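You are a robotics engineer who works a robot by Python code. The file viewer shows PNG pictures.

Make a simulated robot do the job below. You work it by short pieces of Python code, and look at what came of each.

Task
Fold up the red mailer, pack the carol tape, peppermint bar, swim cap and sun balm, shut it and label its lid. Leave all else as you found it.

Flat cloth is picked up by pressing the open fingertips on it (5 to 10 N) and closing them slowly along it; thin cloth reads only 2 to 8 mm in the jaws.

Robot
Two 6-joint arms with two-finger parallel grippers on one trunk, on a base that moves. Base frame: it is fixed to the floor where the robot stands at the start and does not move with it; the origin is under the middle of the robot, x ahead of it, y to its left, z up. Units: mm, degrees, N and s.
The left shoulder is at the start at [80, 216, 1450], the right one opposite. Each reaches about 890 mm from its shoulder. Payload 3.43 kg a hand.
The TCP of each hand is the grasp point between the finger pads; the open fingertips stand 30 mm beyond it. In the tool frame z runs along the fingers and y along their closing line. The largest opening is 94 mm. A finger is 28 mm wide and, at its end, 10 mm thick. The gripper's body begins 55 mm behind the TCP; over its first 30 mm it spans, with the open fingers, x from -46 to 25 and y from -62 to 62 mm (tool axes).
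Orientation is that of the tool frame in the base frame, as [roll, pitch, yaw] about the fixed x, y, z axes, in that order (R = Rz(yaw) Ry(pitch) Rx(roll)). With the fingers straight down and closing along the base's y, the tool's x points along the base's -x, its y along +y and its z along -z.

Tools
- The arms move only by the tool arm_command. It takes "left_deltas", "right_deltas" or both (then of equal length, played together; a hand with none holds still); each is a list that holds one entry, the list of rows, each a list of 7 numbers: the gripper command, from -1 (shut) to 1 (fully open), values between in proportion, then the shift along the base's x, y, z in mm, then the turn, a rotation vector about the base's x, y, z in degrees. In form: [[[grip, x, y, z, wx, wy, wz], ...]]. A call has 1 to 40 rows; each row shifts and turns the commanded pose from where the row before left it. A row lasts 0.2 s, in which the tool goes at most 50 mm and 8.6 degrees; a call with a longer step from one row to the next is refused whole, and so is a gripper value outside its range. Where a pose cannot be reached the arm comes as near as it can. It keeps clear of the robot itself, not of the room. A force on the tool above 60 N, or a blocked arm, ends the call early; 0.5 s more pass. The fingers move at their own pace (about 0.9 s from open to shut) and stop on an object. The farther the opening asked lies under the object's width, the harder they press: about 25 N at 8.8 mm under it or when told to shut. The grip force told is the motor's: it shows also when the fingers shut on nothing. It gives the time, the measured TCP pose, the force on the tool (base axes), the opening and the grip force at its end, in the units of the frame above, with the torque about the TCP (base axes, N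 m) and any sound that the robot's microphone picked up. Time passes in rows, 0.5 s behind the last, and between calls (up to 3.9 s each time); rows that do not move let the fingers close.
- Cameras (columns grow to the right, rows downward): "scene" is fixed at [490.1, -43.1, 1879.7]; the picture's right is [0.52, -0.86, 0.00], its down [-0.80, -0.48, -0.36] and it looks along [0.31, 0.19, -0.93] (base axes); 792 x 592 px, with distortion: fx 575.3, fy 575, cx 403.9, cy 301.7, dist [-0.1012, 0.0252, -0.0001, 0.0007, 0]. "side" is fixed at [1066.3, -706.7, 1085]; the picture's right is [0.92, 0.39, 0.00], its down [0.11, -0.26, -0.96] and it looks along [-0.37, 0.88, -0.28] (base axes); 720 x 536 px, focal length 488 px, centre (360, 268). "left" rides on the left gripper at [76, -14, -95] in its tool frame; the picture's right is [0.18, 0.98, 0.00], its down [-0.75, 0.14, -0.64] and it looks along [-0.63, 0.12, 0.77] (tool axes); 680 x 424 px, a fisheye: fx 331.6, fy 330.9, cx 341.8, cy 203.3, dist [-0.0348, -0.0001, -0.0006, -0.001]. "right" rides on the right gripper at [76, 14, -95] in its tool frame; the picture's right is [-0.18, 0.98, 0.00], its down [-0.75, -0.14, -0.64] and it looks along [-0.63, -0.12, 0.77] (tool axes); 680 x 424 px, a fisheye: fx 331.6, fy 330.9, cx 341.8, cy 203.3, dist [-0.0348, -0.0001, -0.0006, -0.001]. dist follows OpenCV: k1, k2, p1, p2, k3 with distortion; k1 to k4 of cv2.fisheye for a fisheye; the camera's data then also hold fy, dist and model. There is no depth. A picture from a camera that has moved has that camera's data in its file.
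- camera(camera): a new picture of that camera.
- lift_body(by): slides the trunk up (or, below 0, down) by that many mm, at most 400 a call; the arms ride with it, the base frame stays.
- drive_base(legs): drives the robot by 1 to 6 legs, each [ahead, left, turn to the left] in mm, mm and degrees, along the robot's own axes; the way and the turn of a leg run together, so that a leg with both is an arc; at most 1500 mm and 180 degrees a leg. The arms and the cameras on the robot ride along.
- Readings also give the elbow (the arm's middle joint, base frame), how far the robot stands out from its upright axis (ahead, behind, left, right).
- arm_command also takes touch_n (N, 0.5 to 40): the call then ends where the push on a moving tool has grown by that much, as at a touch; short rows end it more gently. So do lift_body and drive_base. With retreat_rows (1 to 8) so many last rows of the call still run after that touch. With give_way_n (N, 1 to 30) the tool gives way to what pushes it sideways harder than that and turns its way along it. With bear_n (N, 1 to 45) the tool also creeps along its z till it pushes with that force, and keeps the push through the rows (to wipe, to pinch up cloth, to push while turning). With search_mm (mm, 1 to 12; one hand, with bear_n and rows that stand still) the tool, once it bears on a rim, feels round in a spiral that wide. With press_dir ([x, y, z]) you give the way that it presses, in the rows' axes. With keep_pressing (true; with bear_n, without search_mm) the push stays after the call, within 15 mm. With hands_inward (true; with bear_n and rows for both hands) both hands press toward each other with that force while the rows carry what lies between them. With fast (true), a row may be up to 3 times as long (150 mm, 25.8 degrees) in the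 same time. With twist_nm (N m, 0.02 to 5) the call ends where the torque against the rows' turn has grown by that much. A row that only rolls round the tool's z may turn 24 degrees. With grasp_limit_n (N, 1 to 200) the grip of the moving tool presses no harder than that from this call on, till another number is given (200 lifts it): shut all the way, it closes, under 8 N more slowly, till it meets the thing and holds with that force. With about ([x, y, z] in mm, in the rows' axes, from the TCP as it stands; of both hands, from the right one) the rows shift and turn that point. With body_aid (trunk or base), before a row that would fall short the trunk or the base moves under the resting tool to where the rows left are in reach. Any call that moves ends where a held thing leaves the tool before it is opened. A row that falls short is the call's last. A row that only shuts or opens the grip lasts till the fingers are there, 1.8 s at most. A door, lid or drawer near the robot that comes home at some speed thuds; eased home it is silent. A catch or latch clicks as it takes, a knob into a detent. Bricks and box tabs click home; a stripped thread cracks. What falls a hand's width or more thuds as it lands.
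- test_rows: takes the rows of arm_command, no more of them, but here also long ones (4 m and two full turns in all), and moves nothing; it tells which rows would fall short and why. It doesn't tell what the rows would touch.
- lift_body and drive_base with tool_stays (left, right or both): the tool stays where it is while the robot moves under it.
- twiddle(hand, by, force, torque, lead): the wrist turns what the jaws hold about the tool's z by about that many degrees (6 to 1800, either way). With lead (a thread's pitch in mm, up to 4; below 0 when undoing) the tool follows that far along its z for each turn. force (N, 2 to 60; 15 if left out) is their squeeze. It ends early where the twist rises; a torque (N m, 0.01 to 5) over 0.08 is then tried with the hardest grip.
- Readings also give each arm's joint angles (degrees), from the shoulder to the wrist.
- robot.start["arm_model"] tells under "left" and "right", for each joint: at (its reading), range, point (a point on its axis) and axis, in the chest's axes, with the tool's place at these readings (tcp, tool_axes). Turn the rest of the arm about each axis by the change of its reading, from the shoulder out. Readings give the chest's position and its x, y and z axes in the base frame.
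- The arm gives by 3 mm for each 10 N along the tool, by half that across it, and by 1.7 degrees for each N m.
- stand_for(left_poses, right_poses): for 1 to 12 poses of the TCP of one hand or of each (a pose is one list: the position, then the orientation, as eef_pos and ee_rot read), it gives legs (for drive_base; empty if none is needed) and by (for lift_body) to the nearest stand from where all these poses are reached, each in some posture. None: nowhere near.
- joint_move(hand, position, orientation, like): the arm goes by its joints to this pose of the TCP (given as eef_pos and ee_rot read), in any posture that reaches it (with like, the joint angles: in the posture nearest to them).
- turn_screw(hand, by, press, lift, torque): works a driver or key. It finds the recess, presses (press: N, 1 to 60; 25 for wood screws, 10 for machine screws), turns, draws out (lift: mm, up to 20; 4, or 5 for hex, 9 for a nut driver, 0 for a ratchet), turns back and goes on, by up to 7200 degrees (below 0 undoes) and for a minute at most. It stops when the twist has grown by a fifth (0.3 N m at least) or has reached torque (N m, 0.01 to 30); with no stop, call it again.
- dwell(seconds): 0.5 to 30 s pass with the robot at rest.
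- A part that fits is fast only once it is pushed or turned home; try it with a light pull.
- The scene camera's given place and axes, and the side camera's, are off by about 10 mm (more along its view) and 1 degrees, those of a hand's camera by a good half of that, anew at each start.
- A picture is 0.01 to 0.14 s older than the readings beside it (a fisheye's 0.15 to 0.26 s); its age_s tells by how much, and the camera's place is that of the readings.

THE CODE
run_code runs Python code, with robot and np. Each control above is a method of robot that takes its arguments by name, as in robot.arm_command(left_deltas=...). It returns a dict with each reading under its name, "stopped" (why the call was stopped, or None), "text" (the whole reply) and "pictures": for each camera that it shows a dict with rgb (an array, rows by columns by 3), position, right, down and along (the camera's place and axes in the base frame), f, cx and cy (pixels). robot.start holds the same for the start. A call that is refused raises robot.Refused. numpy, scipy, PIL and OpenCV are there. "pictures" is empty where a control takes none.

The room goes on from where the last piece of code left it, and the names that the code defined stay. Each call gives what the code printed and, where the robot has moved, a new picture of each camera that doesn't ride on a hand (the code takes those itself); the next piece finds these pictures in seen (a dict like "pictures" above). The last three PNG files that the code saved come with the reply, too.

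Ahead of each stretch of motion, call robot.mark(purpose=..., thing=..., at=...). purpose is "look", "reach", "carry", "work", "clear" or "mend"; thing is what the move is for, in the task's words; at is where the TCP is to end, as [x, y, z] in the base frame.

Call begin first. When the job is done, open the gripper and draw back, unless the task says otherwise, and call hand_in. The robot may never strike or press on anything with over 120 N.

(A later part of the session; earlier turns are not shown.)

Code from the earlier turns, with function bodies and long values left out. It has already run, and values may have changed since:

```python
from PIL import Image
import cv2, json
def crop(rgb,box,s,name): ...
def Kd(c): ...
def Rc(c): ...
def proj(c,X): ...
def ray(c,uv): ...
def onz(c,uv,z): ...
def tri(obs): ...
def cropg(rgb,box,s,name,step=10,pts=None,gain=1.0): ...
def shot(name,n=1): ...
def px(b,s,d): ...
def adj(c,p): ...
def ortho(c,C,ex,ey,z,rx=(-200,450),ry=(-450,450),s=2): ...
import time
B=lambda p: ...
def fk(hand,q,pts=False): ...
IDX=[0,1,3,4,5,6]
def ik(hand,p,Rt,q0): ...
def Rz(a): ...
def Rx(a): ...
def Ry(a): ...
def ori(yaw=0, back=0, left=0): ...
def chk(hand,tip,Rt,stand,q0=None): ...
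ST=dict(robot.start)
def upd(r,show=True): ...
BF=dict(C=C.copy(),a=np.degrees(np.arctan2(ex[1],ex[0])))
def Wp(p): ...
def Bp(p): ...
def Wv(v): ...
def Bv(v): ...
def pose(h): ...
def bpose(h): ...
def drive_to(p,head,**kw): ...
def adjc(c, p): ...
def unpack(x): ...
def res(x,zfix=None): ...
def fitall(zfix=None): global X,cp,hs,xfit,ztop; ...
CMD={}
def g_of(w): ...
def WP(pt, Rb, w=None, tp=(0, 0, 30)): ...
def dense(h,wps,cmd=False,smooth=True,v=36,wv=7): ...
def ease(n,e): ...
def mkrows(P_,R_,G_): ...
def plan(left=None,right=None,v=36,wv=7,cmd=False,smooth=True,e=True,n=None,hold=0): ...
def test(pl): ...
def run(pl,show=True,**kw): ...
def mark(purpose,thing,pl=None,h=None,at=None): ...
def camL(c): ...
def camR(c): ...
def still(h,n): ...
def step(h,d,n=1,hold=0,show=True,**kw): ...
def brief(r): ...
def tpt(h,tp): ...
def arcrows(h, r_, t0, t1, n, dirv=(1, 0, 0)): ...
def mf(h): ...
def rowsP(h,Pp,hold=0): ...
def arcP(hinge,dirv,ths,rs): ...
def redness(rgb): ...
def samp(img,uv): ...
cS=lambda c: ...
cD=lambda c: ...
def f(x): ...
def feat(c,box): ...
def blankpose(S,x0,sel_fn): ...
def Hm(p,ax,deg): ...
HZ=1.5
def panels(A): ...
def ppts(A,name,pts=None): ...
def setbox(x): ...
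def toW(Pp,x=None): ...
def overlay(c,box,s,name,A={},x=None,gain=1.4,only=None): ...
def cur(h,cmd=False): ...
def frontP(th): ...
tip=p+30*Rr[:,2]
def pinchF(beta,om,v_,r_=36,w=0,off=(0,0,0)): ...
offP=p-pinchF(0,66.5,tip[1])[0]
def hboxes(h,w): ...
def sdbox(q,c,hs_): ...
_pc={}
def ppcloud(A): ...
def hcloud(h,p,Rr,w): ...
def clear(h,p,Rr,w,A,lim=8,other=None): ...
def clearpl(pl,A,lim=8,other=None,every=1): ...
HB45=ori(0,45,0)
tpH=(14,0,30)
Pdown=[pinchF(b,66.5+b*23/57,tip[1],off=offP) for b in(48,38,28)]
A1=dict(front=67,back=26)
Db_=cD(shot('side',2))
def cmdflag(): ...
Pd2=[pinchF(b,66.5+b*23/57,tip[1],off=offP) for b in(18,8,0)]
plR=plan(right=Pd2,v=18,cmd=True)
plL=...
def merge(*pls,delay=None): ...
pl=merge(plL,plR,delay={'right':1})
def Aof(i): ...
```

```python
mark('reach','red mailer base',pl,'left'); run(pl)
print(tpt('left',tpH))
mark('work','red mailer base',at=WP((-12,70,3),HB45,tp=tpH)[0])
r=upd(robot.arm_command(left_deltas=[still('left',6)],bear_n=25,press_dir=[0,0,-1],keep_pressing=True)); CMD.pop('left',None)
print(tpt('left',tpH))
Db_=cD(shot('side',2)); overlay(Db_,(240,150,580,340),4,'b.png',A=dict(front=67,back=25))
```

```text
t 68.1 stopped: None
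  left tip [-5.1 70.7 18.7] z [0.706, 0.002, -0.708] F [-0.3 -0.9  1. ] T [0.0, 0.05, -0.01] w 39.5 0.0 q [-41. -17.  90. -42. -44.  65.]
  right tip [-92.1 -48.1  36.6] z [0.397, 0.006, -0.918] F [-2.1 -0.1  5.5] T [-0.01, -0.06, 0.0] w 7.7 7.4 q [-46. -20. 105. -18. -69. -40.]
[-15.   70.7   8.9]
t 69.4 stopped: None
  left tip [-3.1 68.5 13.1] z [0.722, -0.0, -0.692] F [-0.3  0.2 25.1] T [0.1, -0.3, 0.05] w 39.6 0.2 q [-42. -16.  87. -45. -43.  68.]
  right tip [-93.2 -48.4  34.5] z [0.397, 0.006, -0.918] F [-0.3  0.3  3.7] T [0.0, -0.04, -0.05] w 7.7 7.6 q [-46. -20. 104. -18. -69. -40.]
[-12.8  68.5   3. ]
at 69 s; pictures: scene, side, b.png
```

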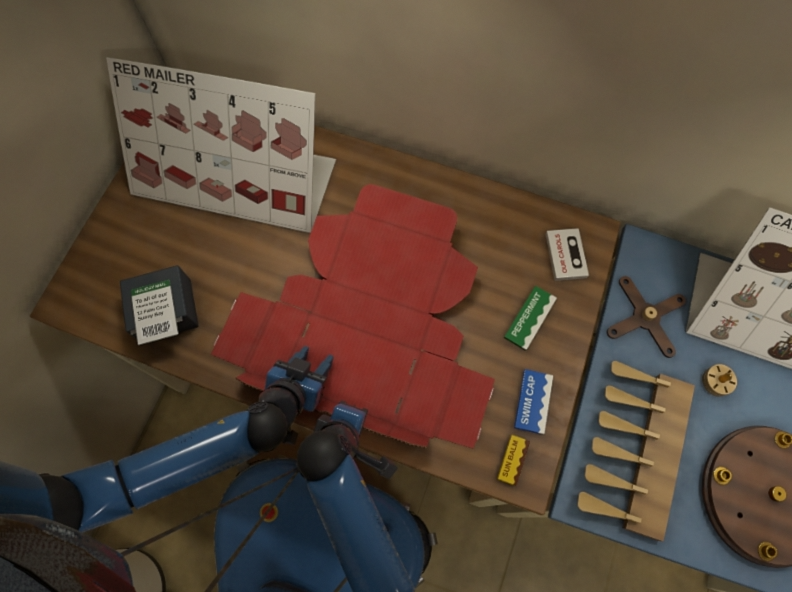

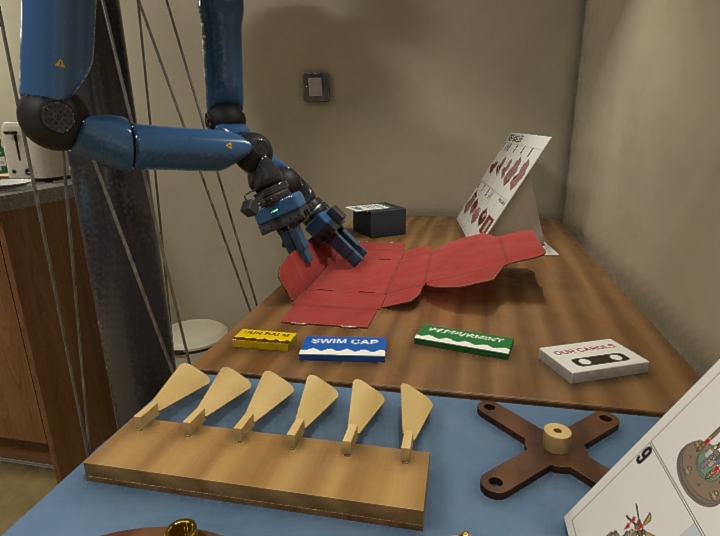

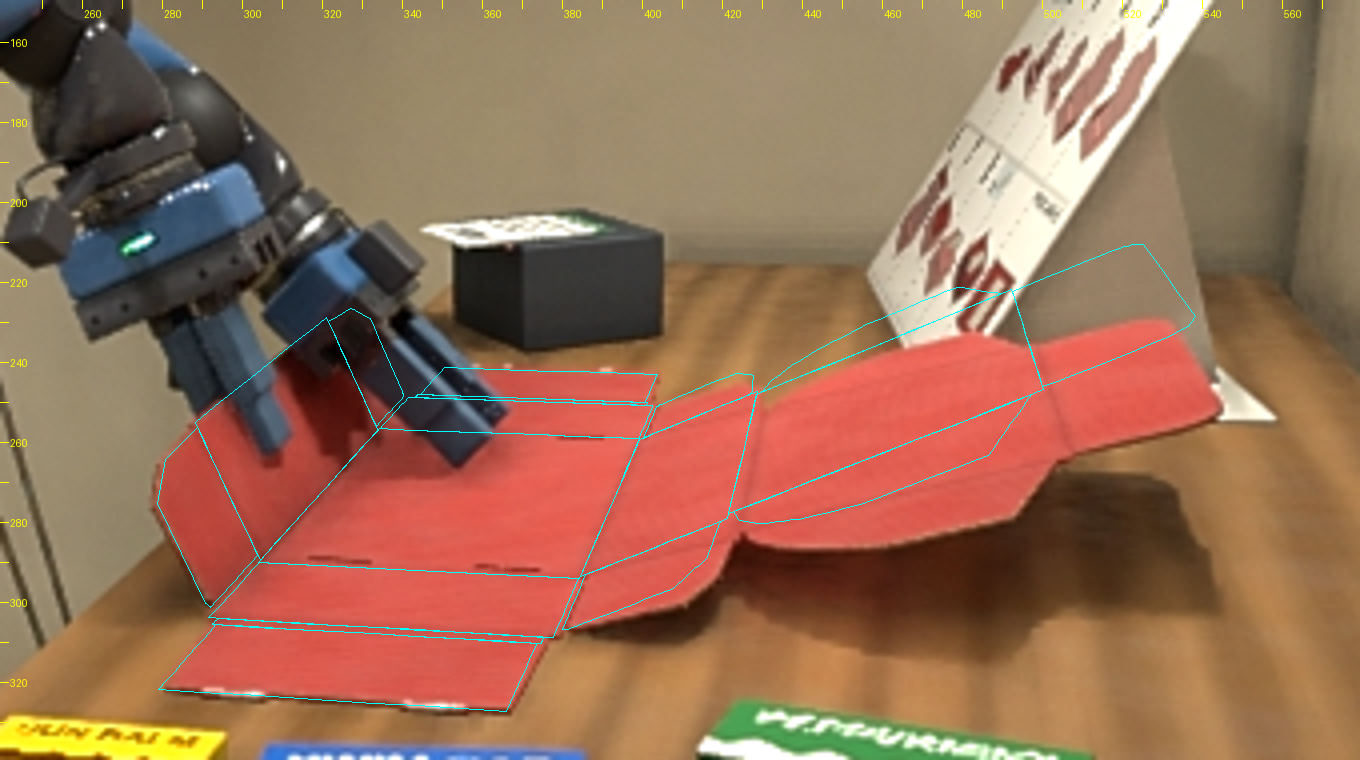

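```python
from scipy.optimize import minimize
def masks(c):
    a=cv2.GaussianBlur(c['rgb'].astype(np.float32),(0,0),.5); s=a.sum(-1)+10
    red=np.clip(((a[...,0]-2*a[...,1]+a[...,2])/s-0.08)/0.14,0,1)
    rob=((a[...,2]>a[...,0]*.86)&(s<480))|(s<75)|((a.max(-1)-a.min(-1)<22)&(s<230))
    rob=cv2.dilate(rob.astype(np.uint8),np.ones((3,3),np.uint8))>0
    return red,~rob
def render(c,A,x,box,ss=3):
    im=np.zeros(((box[3]-box[1])*ss,(box[2]-box[0])*ss),np.uint8); T0=A.get('T',np.eye(4))
    for n,(T,poly) in panels(A).items():
        for dz in(-1.2,1.2):
            q=(np.array([(u,v,HZ+dz,1) for u,v in poly])@(T0@T).T)[:,:3]
            uv=(proj(c,toW(q,x))-box[:2]+.5)*ss-.5
            cv2.fillPoly(im,[np.round(uv*16).astype(np.int32)],255,cv2.LINE_8,4)
    im=cv2.erode(im,np.ones((2,2),np.uint8)) if False else im
    return cv2.resize(im,(box[2]-box[0],box[3]-box[1]),interpolation=cv2.INTER_AREA).astype(np.float32)/255
def fitang(A,keys,x=None,fitpose=False,cs=None,boxes=((190,150,520,490),(240,120,600,335))):
    x=np.array(BF['x'] if x is None else x,float); cs=cs or [cS(shot('scene',2)),cD(shot('side',2))]
    M=[[m[b[1]:b[3],b[0]:b[2]] for m in masks(c)] for c,b in zip(cs,boxes)]
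    def un(p): return {**A,**dict(zip(keys,p))},(p[len(keys):]*[1,1,.3] if fitpose else x)
    def f(p,sg):
        A_,x_=un(p); return np.concatenate([cv2.GaussianBlur((render(c,A_,x_,b)-m[0])*m[1],(0,0),sg)[::2,::2].ravel() for c,b,m in zip(cs,boxes,M)])
    p=np.r_[[A.get(k,0) for k in keys],(x/[1,1,.3] if fitpose else [])].astype(float)
    for sg,h_ in((4,2.),(4,2.),(3,1.5),(2,1.),(2,1.),(1.2,.7),(1.2,.7),(1.2,.7)):
        r_=f(p,sg); J=np.array([(f(p+h_*e,sg)-f(p-h_*e,sg))/(2*h_) for e in np.eye(len(p))]).T
        w=1/np.sqrt(1+(r_/.25)**2); d=np.linalg.solve((J.T*w)@J+0.002*np.eye(len(p)),-(J.T*w)@r_); p+=np.clip(d,-8,8)
    A_,x_=un(p); print({k:round(float(A_[k]),1) for k in keys},np.round(x_,1).tolist()); return A_,x_,cs
def show2(cs,A,x=None,b1=(200,160,520,490),b2=(240,130,560,335),name='a.png'):
    a=np.array(overlay(cs[0],b1,2.6,name,A,x)); b=np.array(overlay(cs[1],b2,3.4,name,A,x))
    H=max(len(a),len(b)); pad=lambda m:np.vstack([m,np.zeros((H-len(m),m.shape[1],3),np.uint8)])
    Image.fromarray(np.hstack([pad(a),pad(b)])).save(name)
t0=time.time(); A,xb,cs=fitang(dict(front=67,back=18),['front','back','lid'],fitpose=True); print(time.time()-t0)
show2(cs,A,xb)
Image.fromarray(np.hstack([(masks(c)[0]*155+masks(c)[1]*100).astype(np.uint8)[:536] for c in cs])).save('b.png')
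```

```text
{'front': 65.0, 'back': 12.0, 'lid': 6.4} [-47.5, 8.5, 0.6]
7.5707409381866455
at 69 s; pictures: a.png, b.png
```

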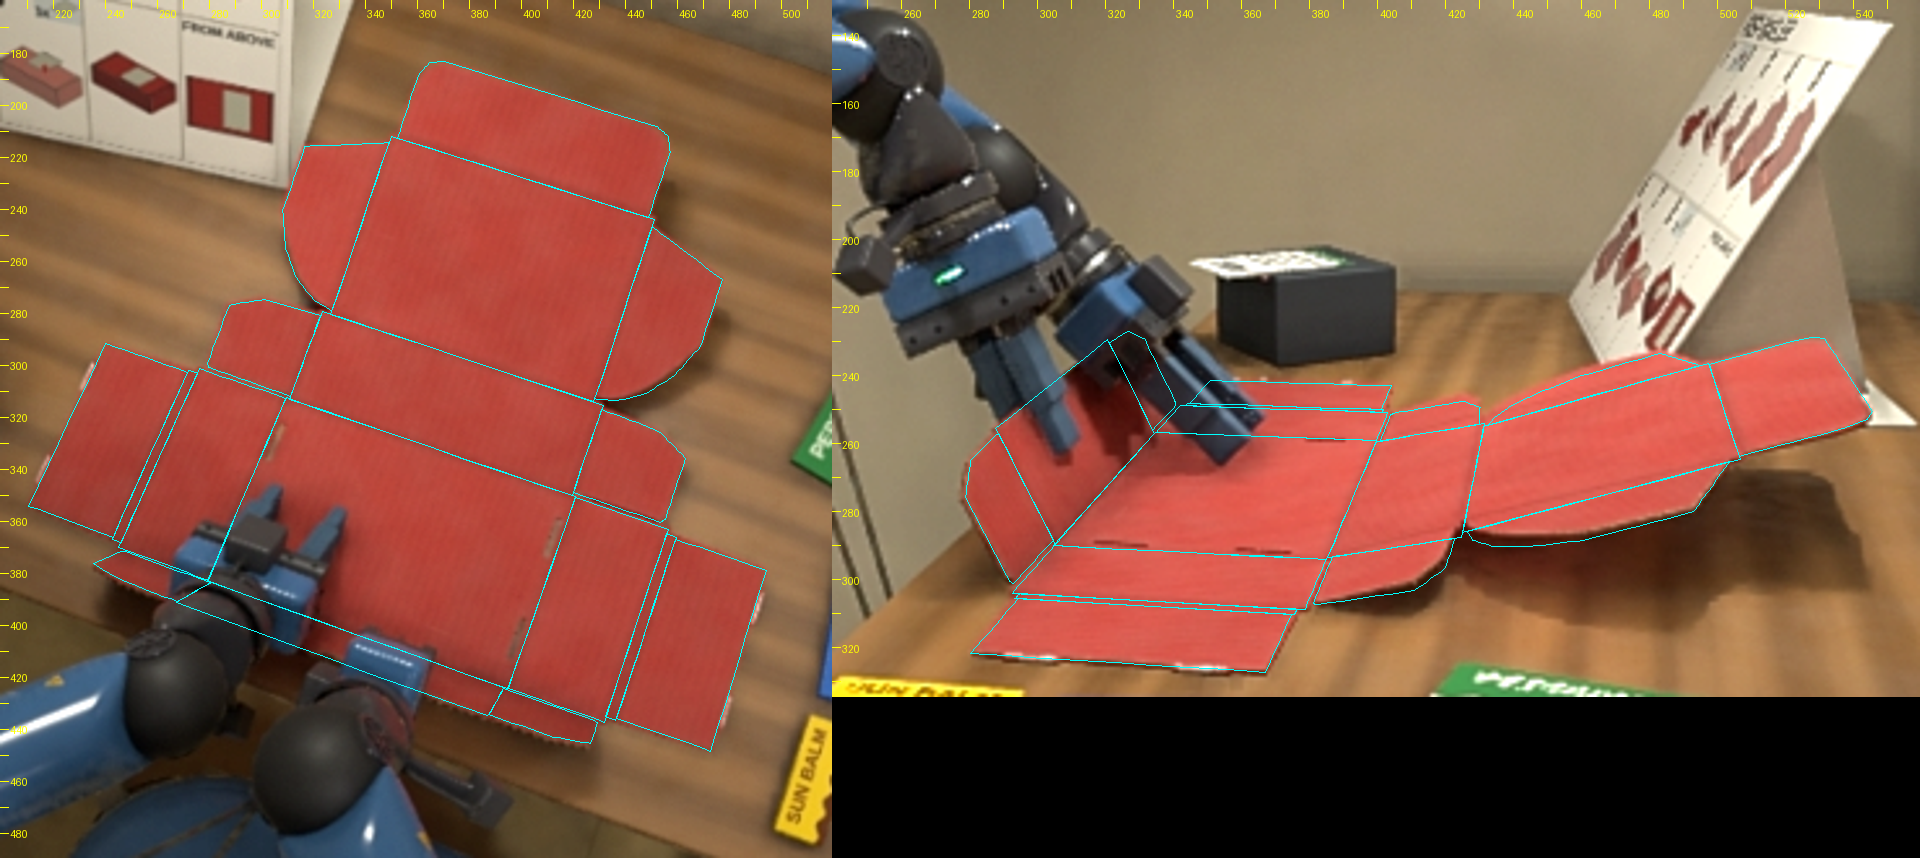

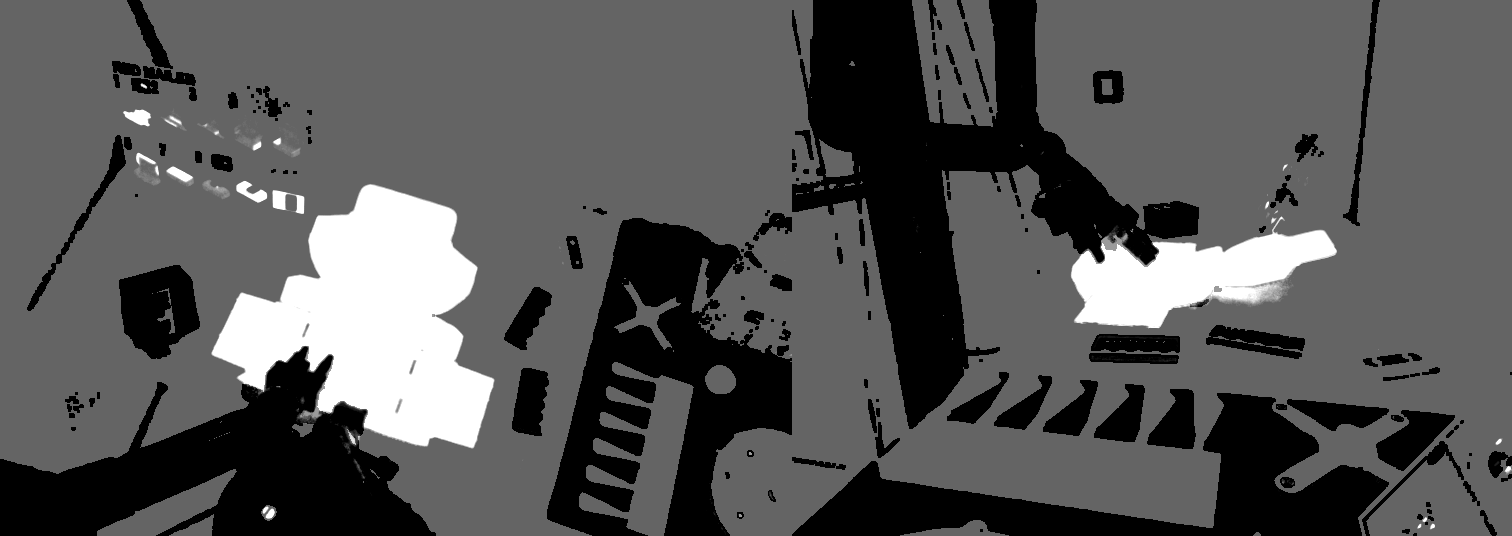

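```python
setbox(xb); A=dict(front=67,back=18,lid=-1.5)
RG=Rz(-22)@ori(0,0,-65)
def peg(phi,r_=173,back=18,v_=-171.5):
    t=np.radians(phi); return WP((76.5+r_*np.cos(t)+back*np.sin(t),v_,1.5+r_*np.sin(t)-back*np.cos(t)),RG,5,tp=(0,0,2))
for phi in(18,30,60,90,120,135):
    print(phi,clear('right',*peg(phi),dict(front=67,back=phi),12,('left',*bpose('left'),40)),[ (chk('right',peg(phi)[0]+30*RG[:,2],RG,(-422,-5,h_))[0][IDX].round(0),round(chk('right',peg(phi)[0]+30*RG[:,2],RG,(-422,-5,h_))[1])) for h_ in(1450,1390)])
print(clear('right',*peg(18,back=26),A,15))
```

```text
18 [(-6, 'fing+', 'wR')] [(array([ 11.,  38.,  12.,  74., -56., -33.]), 59), (array([ 13.,  42.,  12.,  73., -63., -30.]), 27)]
30 [(-6, 'fing+', 'wR')] [(array([ 13.,  40.,  12.,  74., -62., -32.]), 34), (array([ 14.,  43.,  12.,  73., -69., -29.]), 4)]
60 [(-5, 'fing+', 'wR')] [(array([ 15.,  22.,  53.,  67., -78., -11.]), 0), (array([ 15.,  19.,  69.,  65., -83.,   1.]), 0)]
90 [(1, 'fing+', 'wR')] [(array([ 19.,   5.,  82.,  65., -86.,  -1.]), 0), (array([ 19.,   5.,  94.,  65., -91.,   9.]), 0)]
120 [(-3, 'fing-', 'wR')] [(array([ 24.,  -7.,  94.,  65., -90.,  -4.]), 0), (array([ 24.,  -8., 105.,  65., -95.,   5.]), 0)]
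135 [(-3, 'fing-', 'wR')] [(array([ 28., -12.,  93.,  64., -91., -10.]), 0), (array([ 28., -14., 106.,  65., -96.,  -0.]), 0)]
[(-3, 'fing+', 'wR'), (7, 'tip-', 'table')]
at 69 s; pictures: none, as the robot has not moved
```

```python
def peg(phi,r_=172,back=19,v_=-171.5,out=0):
    t=np.radians(phi); return WP((76.5+r_*np.cos(t)+back*np.sin(t),v_,1.5+r_*np.sin(t)-back*np.cos(t)),RG,5,tp=(0,0,9+out))
for phi in(18,30,60,90,120,135):
    q,e,el=chk('right',peg(phi)[0]+30*RG[:,2],RG,(-422,-5,1330))
    print(phi,clear('right',*peg(phi),dict(front=67,back=phi),12,('left',*bpose('left'),40)),q[IDX].round(0),round(e),el.round(0))
for b in(24,27): print(clear('right',*peg(18,back=b),A,15))
print(chk('left',tpt('left',(0,0,30)),bpose('left')[1],(-422,-5,1330)))
```

```text
18 [(-5, 'fing+', 'wR')] [ 14.  40.  25.  70. -73. -20.] 0 [ -90. -285.  295.]
30 [(-5, 'fing+', 'wR')] [ 15.  31.  49.  66. -79.  -7.] 0 [-133. -275.  257.]
60 [(-4, 'fing+', 'wR')] [ 16.  18.  81.  64. -89.  11.] 0 [-200. -262.  217.]
90 [(2, 'fing+', 'wR')] [ 20.   6. 103.  66. -96.  18.] 0 [-271. -246.  194.]
120 [(-1, 'tip-', 'wR')] [  25.   -7.  115.   67. -100.   15.] 0 [-349. -218.  186.]
135 [(-1, 'tip-', 'wR')] [  29.  -13.  117.   67. -102.   10.] 0 [-383. -198.  189.]
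[(-4, 'fing+', 'wR'), (12, 'tip-', 'table')]
[(-2, 'fing+', 'wR'), (9, 'tip-', 'table')]
(array([-40.2, -21.4,   0. , 113.8, -33. , -58.5,  49. ]), np.float64(6.58588348910198e-13), array([-417. ,  273.8,  199.5]))
at 69 s; pictures: none, as the robot has not moved
```

```python
RG=Rz(-18)@ori(0,0,-68)
def peg(phi,r_=178,back=19,v_=-171.5,out=0):
    t=np.radians(phi); return WP((76.5+r_*np.cos(t)+back*np.sin(t),v_,1.5+r_*np.sin(t)-back*np.cos(t)),RG,5,tp=(0,0,11+out))
bk={}
for phi in(18,30,45,60,75,90,105,120,135):
    for b in np.arange(34,8,-1.):
        c=[x for x in clear('right',*peg(phi,back=b),dict(front=67,back=phi),3) if x[2]!='table']
        if c and c[0][0]<=0: break
    bk[phi]=b; print(phi,b,c,end=' | ')
print()
p,Rr,w=peg(18,back=bk[18]+6); print(clear('right',p,Rr,w,A,25),{k:v[v[:,2].argmin()].round(0).tolist() for k,v in hcloud('right',p,Rr,5).items() if k in('body','tip-','fing-','conn')})
print(chk('right',p+30*Rr[:,2],Rr,(-422,-5,1320)))
```

```text
18 26.0 [(0, 'fing+', 'wR')] | 30 27.0 [(0, 'fing+', 'wR')] | 45 27.0 [(0, 'fing+', 'wR')] | 60 24.0 [(0, 'fing+', 'wR')] | 75 20.0 [(0, 'fing+', 'wR')] | 90 16.0 [(0, 'fing+', 'wR')] | 105 19.0 [(0, 'tip-', 'wR')] | 120 20.0 [(0, 'tip-', 'wR')] | 135 21.0 [(0, 'tip-', 'wR')] | 
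[(3, 'fing+', 'wR'), (4, 'body', 'table')] {'tip-': [273.0, -164.0, 7.0], 'fing-': [265.0, -187.0, 12.0], 'body': [255.0, -255.0, 4.0], 'conn': [277.0, -254.0, 39.0]}
(array([ 14.5,  46.1,   0. ,  12.5,  72.3, -73.1, -28.5]), np.float64(14.08073432758989), array([ -64.7, -292.3,  315.7]))
at 69 s; pictures: none, as the robot has not moved
```

```python
def Rzy(z,y):
    z=np.array(z,float); z/=np.linalg.norm(z); y=np.array(y,float); y=y-z*(y@z); y/=np.linalg.norm(y); return np.array([np.cross(y,z),y,z]).T
zG=(Rz(-20)@ori(0,0,-65))[:,2]
def peg(phi,r_=170,back=2,out=0,w=44):
    t=np.radians(phi); n=np.array([-np.sin(t),0,np.cos(t)])
    return WP(np.array([76.5+r_*np.cos(t),-171.5,1.5+r_*np.sin(t)])-back*n,Rzy(zG,n),w,tp=(0,-w/2,10+out))
for phi in(18,30,60,90,120,135):
    p,Rr,w=peg(phi); q,e,el=chk('right',p+30*Rr[:,2],Rr,(-422,-5,1340))
    print(phi,clear('right',p,Rr,w,dict(front=67,back=phi),14,('left',*bpose('left'),40)),q[IDX].round(0),round(e))
p,Rr,w=peg(18,back=12); print(clear('right',p,Rr,w,A,30),chk('right',p+30*Rr[:,2],Rr,(-422,-5,1340)))
```

```text
18 [(-1, 'tip-', 'wR')] [ 14.  33.  43.  67. -78. -30.] 0
30 [(0, 'tip-', 'wR')] [ 14.  26.  60.  65. -83. -34.] 0
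60 [(-1, 'tip-', 'wR')] [ 16.  13.  88.  65. -92. -56.] 0
90 [(-3, 'fing-', 'wR')] [ 21.   1. 107.  66. -98. -83.] 0
120 [(-2, 'fing-', 'wR')] [  28.  -11.  114.   67. -102. -117.] 0
135 [(-1, 'fing-', 'wR')] [  32.  -16.  112.   66. -103. -138.] 0
[(3, 'fing-', 'wR'), (21, 'tip-', 'table'), (28, 'tip+', 'lid')] (array([ 13.5,  34.7,   0. ,  37.8,  67.6, -77. , -33.1]), np.float64(3.4812407088161113e-13), array([-112.2, -275.9,  283.4]))
at 69 s; pictures: none, as the robot has not moved
```

```python
p0,R0_=cur('right'); pre=peg(18,back=14,out=42)
up=np.array([0,0,110.])
pl=plan(right=[(p0-3*R0_[:,2],R0_,30),(p0-55*R0_[:,2],R0_,44),WP((40,-150,170),Rz(-10)@ori(40,8,-35),44),(pre[0]+up,pre[1],44)],v=40,wv=8)
pl['rows']['right']=[[g_of(30),0,0,0,0,0,0]]+pl['rows']['right']
clearpl(pl,A,lim=6); test(pl)
mark('reach','red mailer back wall',pl); run(pl)
mark('reach','red mailer back wall',at=pre[0])
r=upd(robot.lift_body(by=-110,tool_stays='left')); CMD.clear(); print(r['text'][-400:]); print(cur('right')[0],pre[0],tpt('left',tpH))
```

```text
right 0 [-94. -49.  33.] [(-5, 'fing-', 'front')]
{'right': 19} every row is in reach
t 74.2 stopped: None
  left tip [-3.5 67.3 13.1] z [0.722, -0.001, -0.692] F [-0.   0.3 24.1] T [0.09, -0.31, 0.0] w 39.5 0.1 q [-42. -16.  87. -45. -43.  68.]
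  right tip [ 231.3 -180.4  179.2] z [0.309, 0.855, -0.416] F [0.2 0.3 1.1] T [0.0, 0.01, -0.01] w 43.5 0.1 q [ 18.  33.  44.  66. -83. -31.]
t 76.4 stopped: None
  left tip [-3.7 68.7 12.8] z [0.722, -0.003, -0.692] F [ 0.2 -0.4 22.5] T [0.09, -0.26, -0.03] w 39.5 0.0 q [-42. -21. 112. -34. -58.  52.]
  right tip [ 232.2 -180.9   70.3] z [0.31, 0.854, -0.417] F [-0.3 -0.8  0.6] T [0.0, 0.0, -0.01] w 43.5 0.2 q [ 18.  33.  44.  66. -83. -31.]
ght_grip_width: 43.5
right_grip_force: 0.2
right_joint angles: [18.3, 32.9, 0.0, 44.0, 66.1, -83.3, -31.1]
right_elbow: [613.3, -132.3, 1055.0]
trunk travel left (down, up): [-672.0, 168.0]
robot x, y, heading: [263.7, 86.6, 11.9]
stands out: [671.0, 381.0, 360.0, 442.0]
chest position: [260.8, 86.6, 1340.6]
chest axes: [[0.9784, 0.2067, 0.0015], [-0.2067, 0.9784, 0.0004], [-0.0014, -0.0007, 1.0]]
[ 222.9 -206.5   82.8] [ 222.5 -205.    81.5] [-13.4  68.7   2.7]
at 76 s; pictures: scene, side
```

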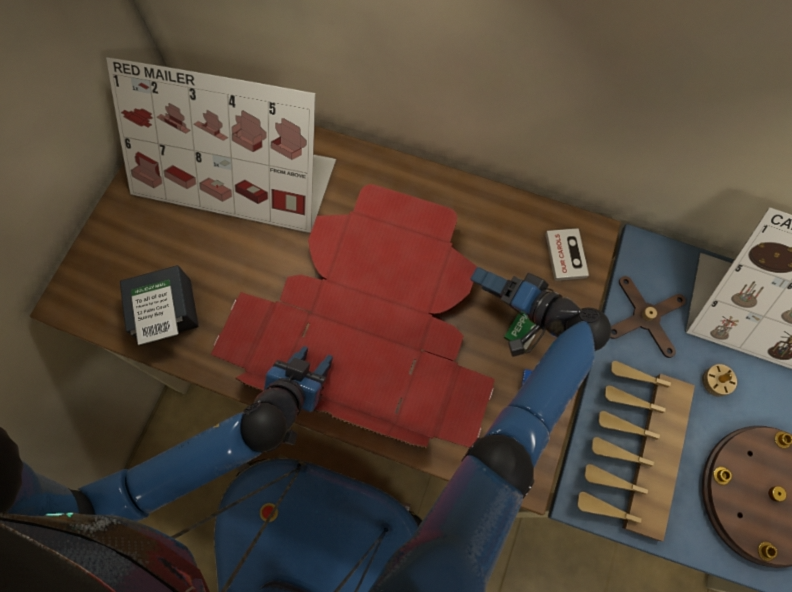

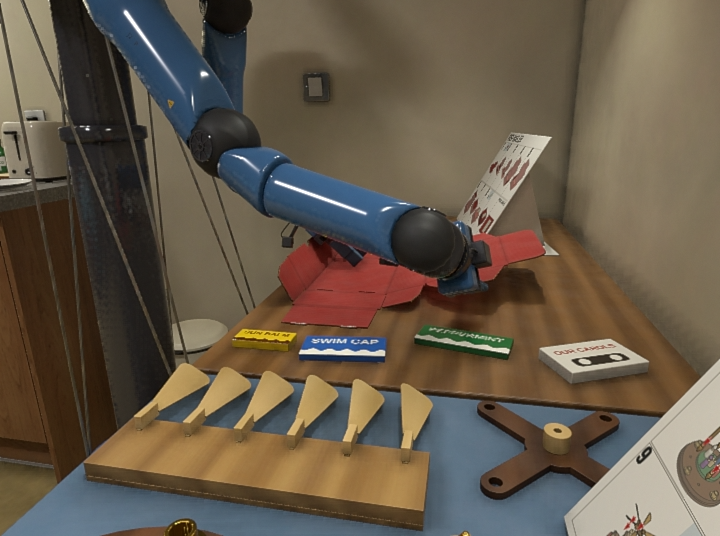

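```python
Rh=shot('right',2); overlay(camR(Rh),(60,0,620,300),2.5,'b.png',A=A)
```

```text
at 76 s; pictures: b.png
```

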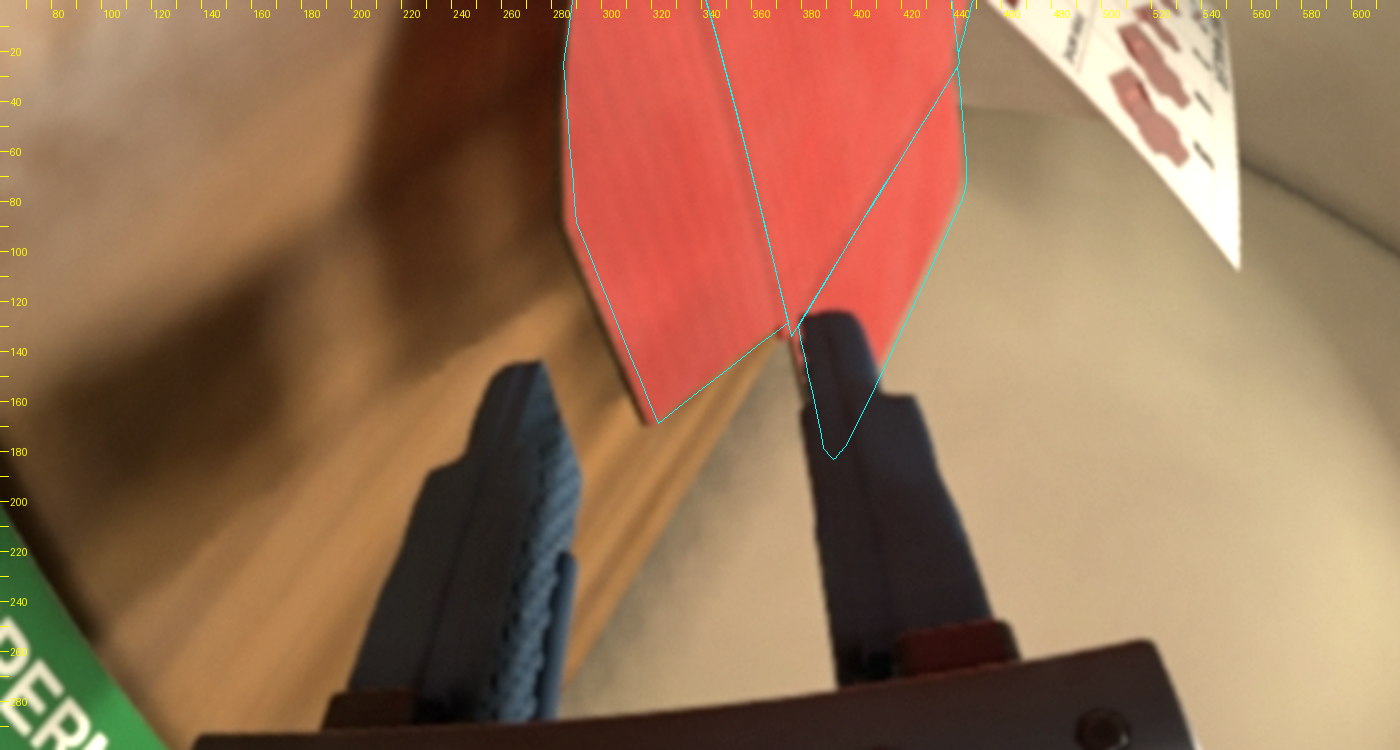

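```python
pl=plan(right=[peg(18,back=13,out=12),peg(19,back=9,out=-2),peg(26,out=-2)]+[peg(t,out=-2) for t in(38,50,62,74,86,98,108)],v=22,hold=3)
test(pl); mark('work','red mailer back wall',pl); run(pl); print(mf('right'),mf('left'))
A,_,cs=fitang(dict(front=67,back=103,lid=4,wR=5),['front','back','lid','wR']); show2(cs,A,b2=(240,60,500,335))
```

```text
{'right': 21} every row is in reach
t 80.7 stopped: None
  left tip [-3.3 68.1 12.8] z [0.723, -0.003, -0.691] F [ 0.4  0.2 25.8] T [0.1, -0.33, 0.03] w 39.5 0.1 q [-42. -21. 111. -35. -58.  52.]
  right tip [  11.8 -149.4  147. ] z [0.313, 0.851, -0.421] F [ 0.8 -0.7 -0.6] T [0.04, -0.02, -0.02] w 43.6 0.5 q [  26.   -6.  112.   67. -102. -103.]
[ 1.  -1.   0.6] [ 0.2 -0.1 25.1]
{'front': 66.0, 'back': 101.4, 'lid': 4.4, 'wR': 10.4} [-47.5, 8.5, 0.6]
at 81 s; pictures: scene, side, a.png
```

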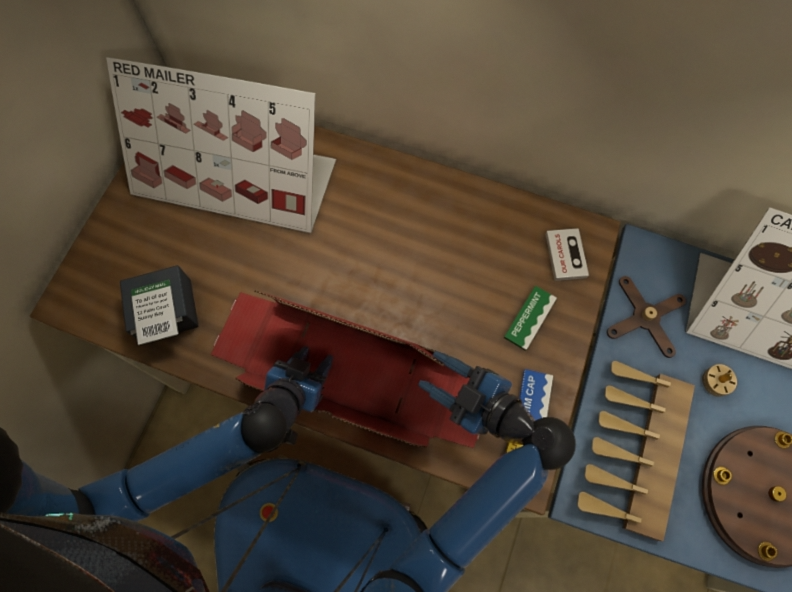

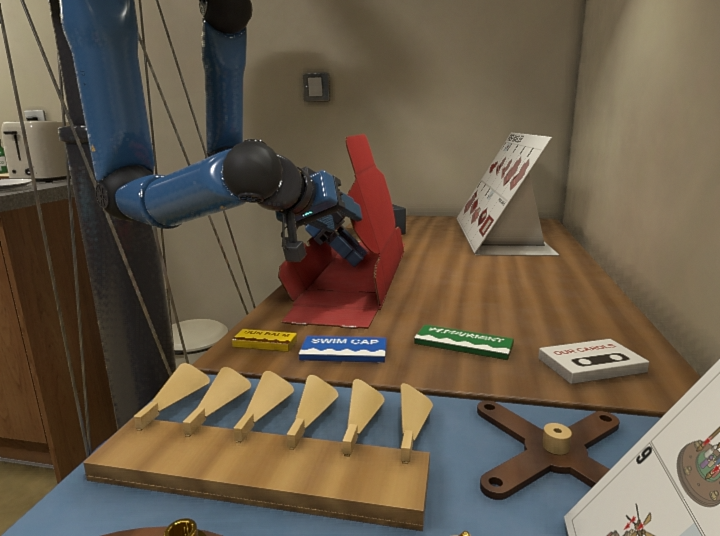

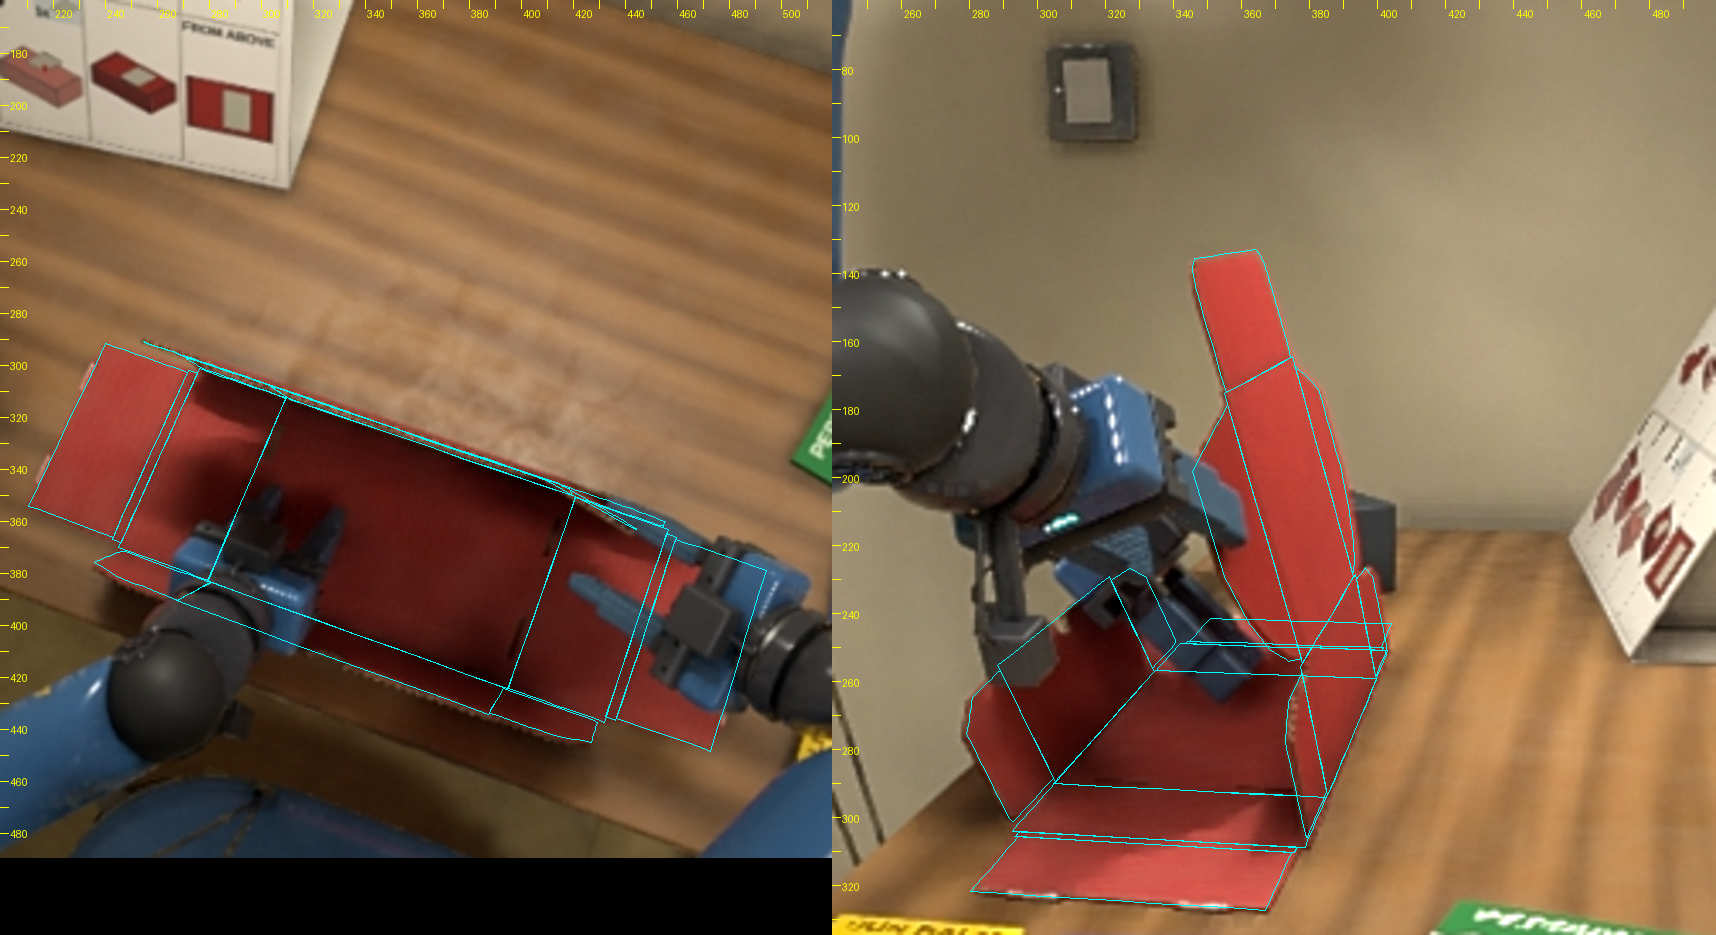

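```python
for b in(127,129,131): print(b,clear('left',*bpose('left'),40,dict(front=67,back=b,lid=5.5,wR=14),10))
pl=plan(right=[peg(t,out=-2) for t in(118,128,138)],v=20,hold=3,cmd=True)
test(pl); mark('work','red mailer back wall',pl); run(pl); print(mf('right'),mf('left'))
A,_,cs=fitang(dict(front=67,back=128,lid=5,wR=12),['back','lid','wR']); show2(cs,A,b2=(200,60,460,335))
```

```text
127 [(1, 'tip+', 'base'), (3, 'tip+', 'table'), (4, 'body', 'front'), (5, 'body', 'eFL')]
129 [(1, 'tip+', 'base'), (3, 'tip+', 'table'), (4, 'body', 'front'), (5, 'body', 'eFL')]
131 [(1, 'tip+', 'base'), (3, 'tip+', 'table'), (4, 'body', 'front'), (5, 'body', 'eFL'), (6, 'conn', 'lid')]
{'right': 9} every row is in reach
t 82.6 stopped: None
  left tip [-3.4 68.2 12.8] z [0.724, -0.002, -0.69] F [-0.2 -0.7 25.2] T [0.1, -0.32, -0.01] w 39.5 0.0 q [-42. -21. 111. -35. -58.  52.]
  right tip [ -57.1 -153.4   91.4] z [0.319, 0.851, -0.416] F [ 0.  -0.4  1.2] T [0.03, -0.03, -0.05] w 43.9 0.6 q [  34.  -16.  111.   66. -104. -142.]
[ 0.4 -0.1  1.1] [ 0.2 -0.1 25.4]
{'back': 132.7, 'lid': 5.7, 'wR': 9.0} [-47.5, 8.5, 0.6]
at 83 s; pictures: scene, side, a.png
```

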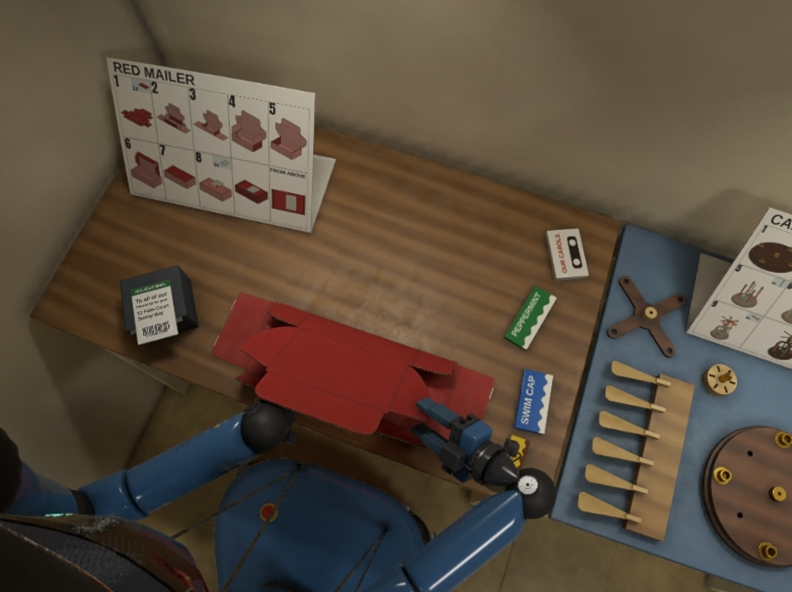

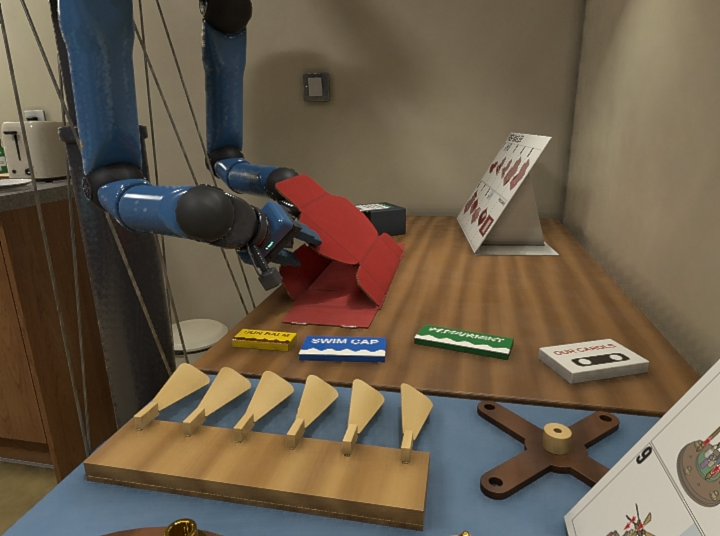

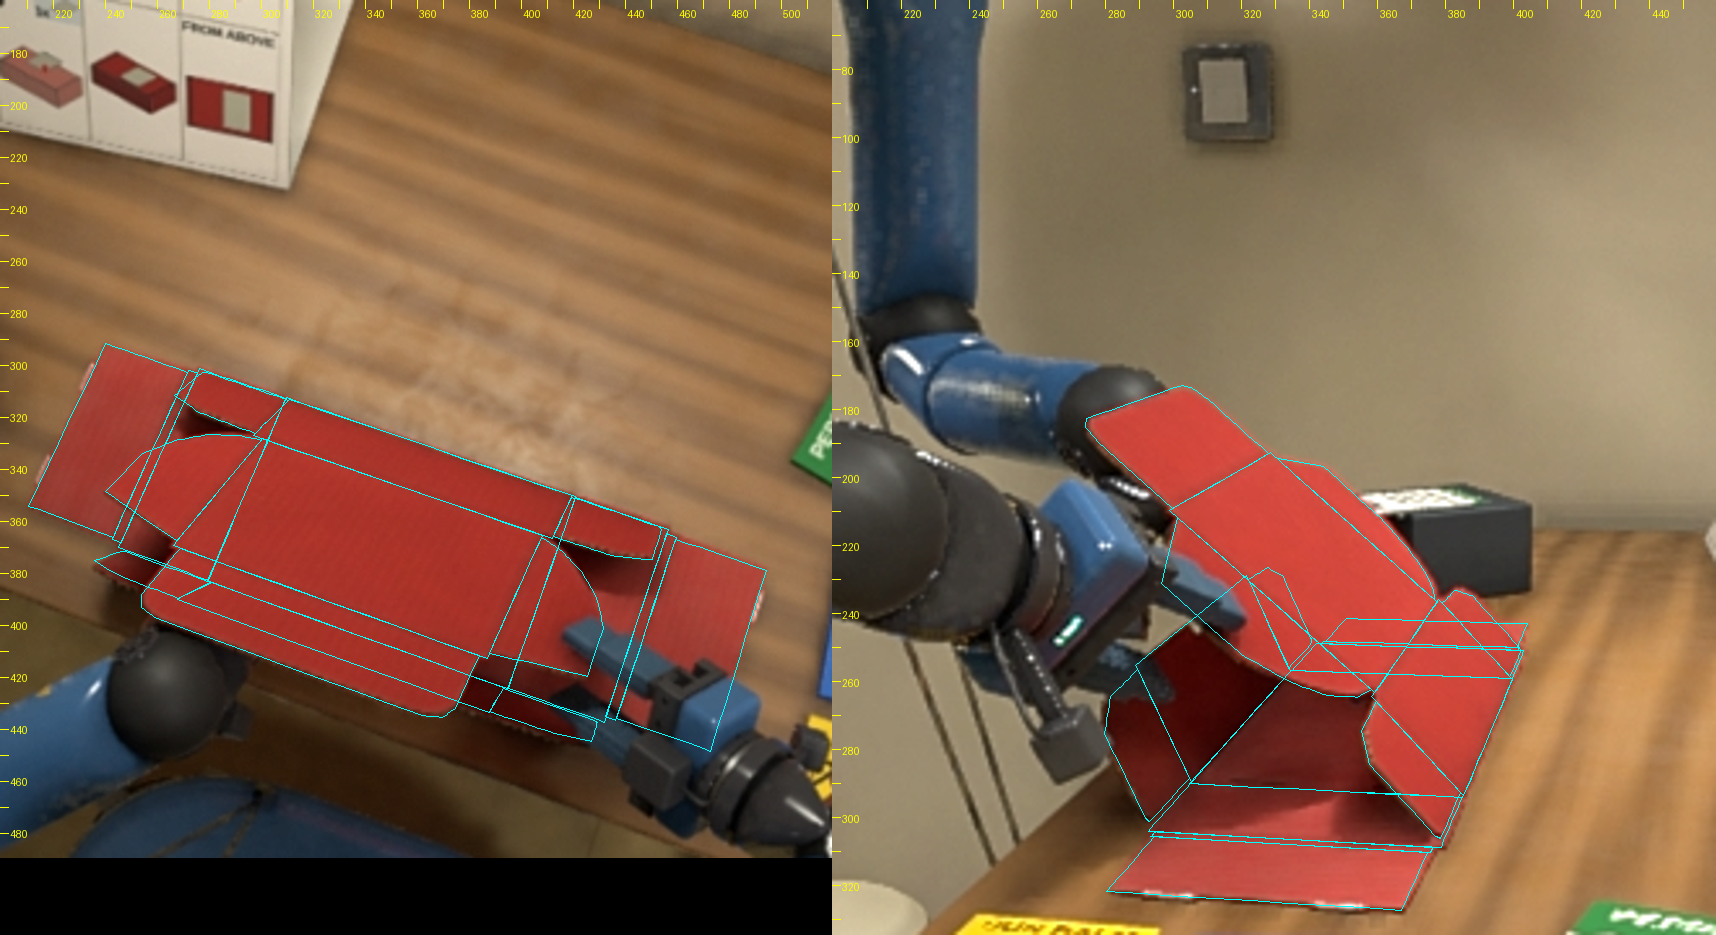

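```python
c1=shot('side',6)
r=upd(robot.dwell(seconds=6),False); print(mf('right').round(2).tolist())
c2=shot('side',6)
def shiftest(a,b,box):
    m1=masks(a)[0][box[1]:box[3],box[0]:box[2]]; m2=masks(b)[0][box[1]:box[3],box[0]:box[2]]; return (m2.sum()-m1.sum())/(box[3]-box[1])
print('lid top edge',shiftest(c1,c2,(305,178,330,192)),'ear edge',shiftest(c1,c2,(386,236,410,248)))
a=cropg(c1['rgb'],(260,160,420,320),5,'a.png');b=cropg(c2['rgb'],(260,160,420,320),5,'a.png')
d=np.clip(128+4*(np.array(b).astype(int)-np.array(a)),0,255).astype(np.uint8)
Image.fromarray(np.hstack([np.array(b),d])).save('a.png')
```

```text
[0.45, -0.14, 1.04]
lid top edge 0.083017625 ear edge -0.009508769
at 89 s; pictures: scene, side, a.png
```

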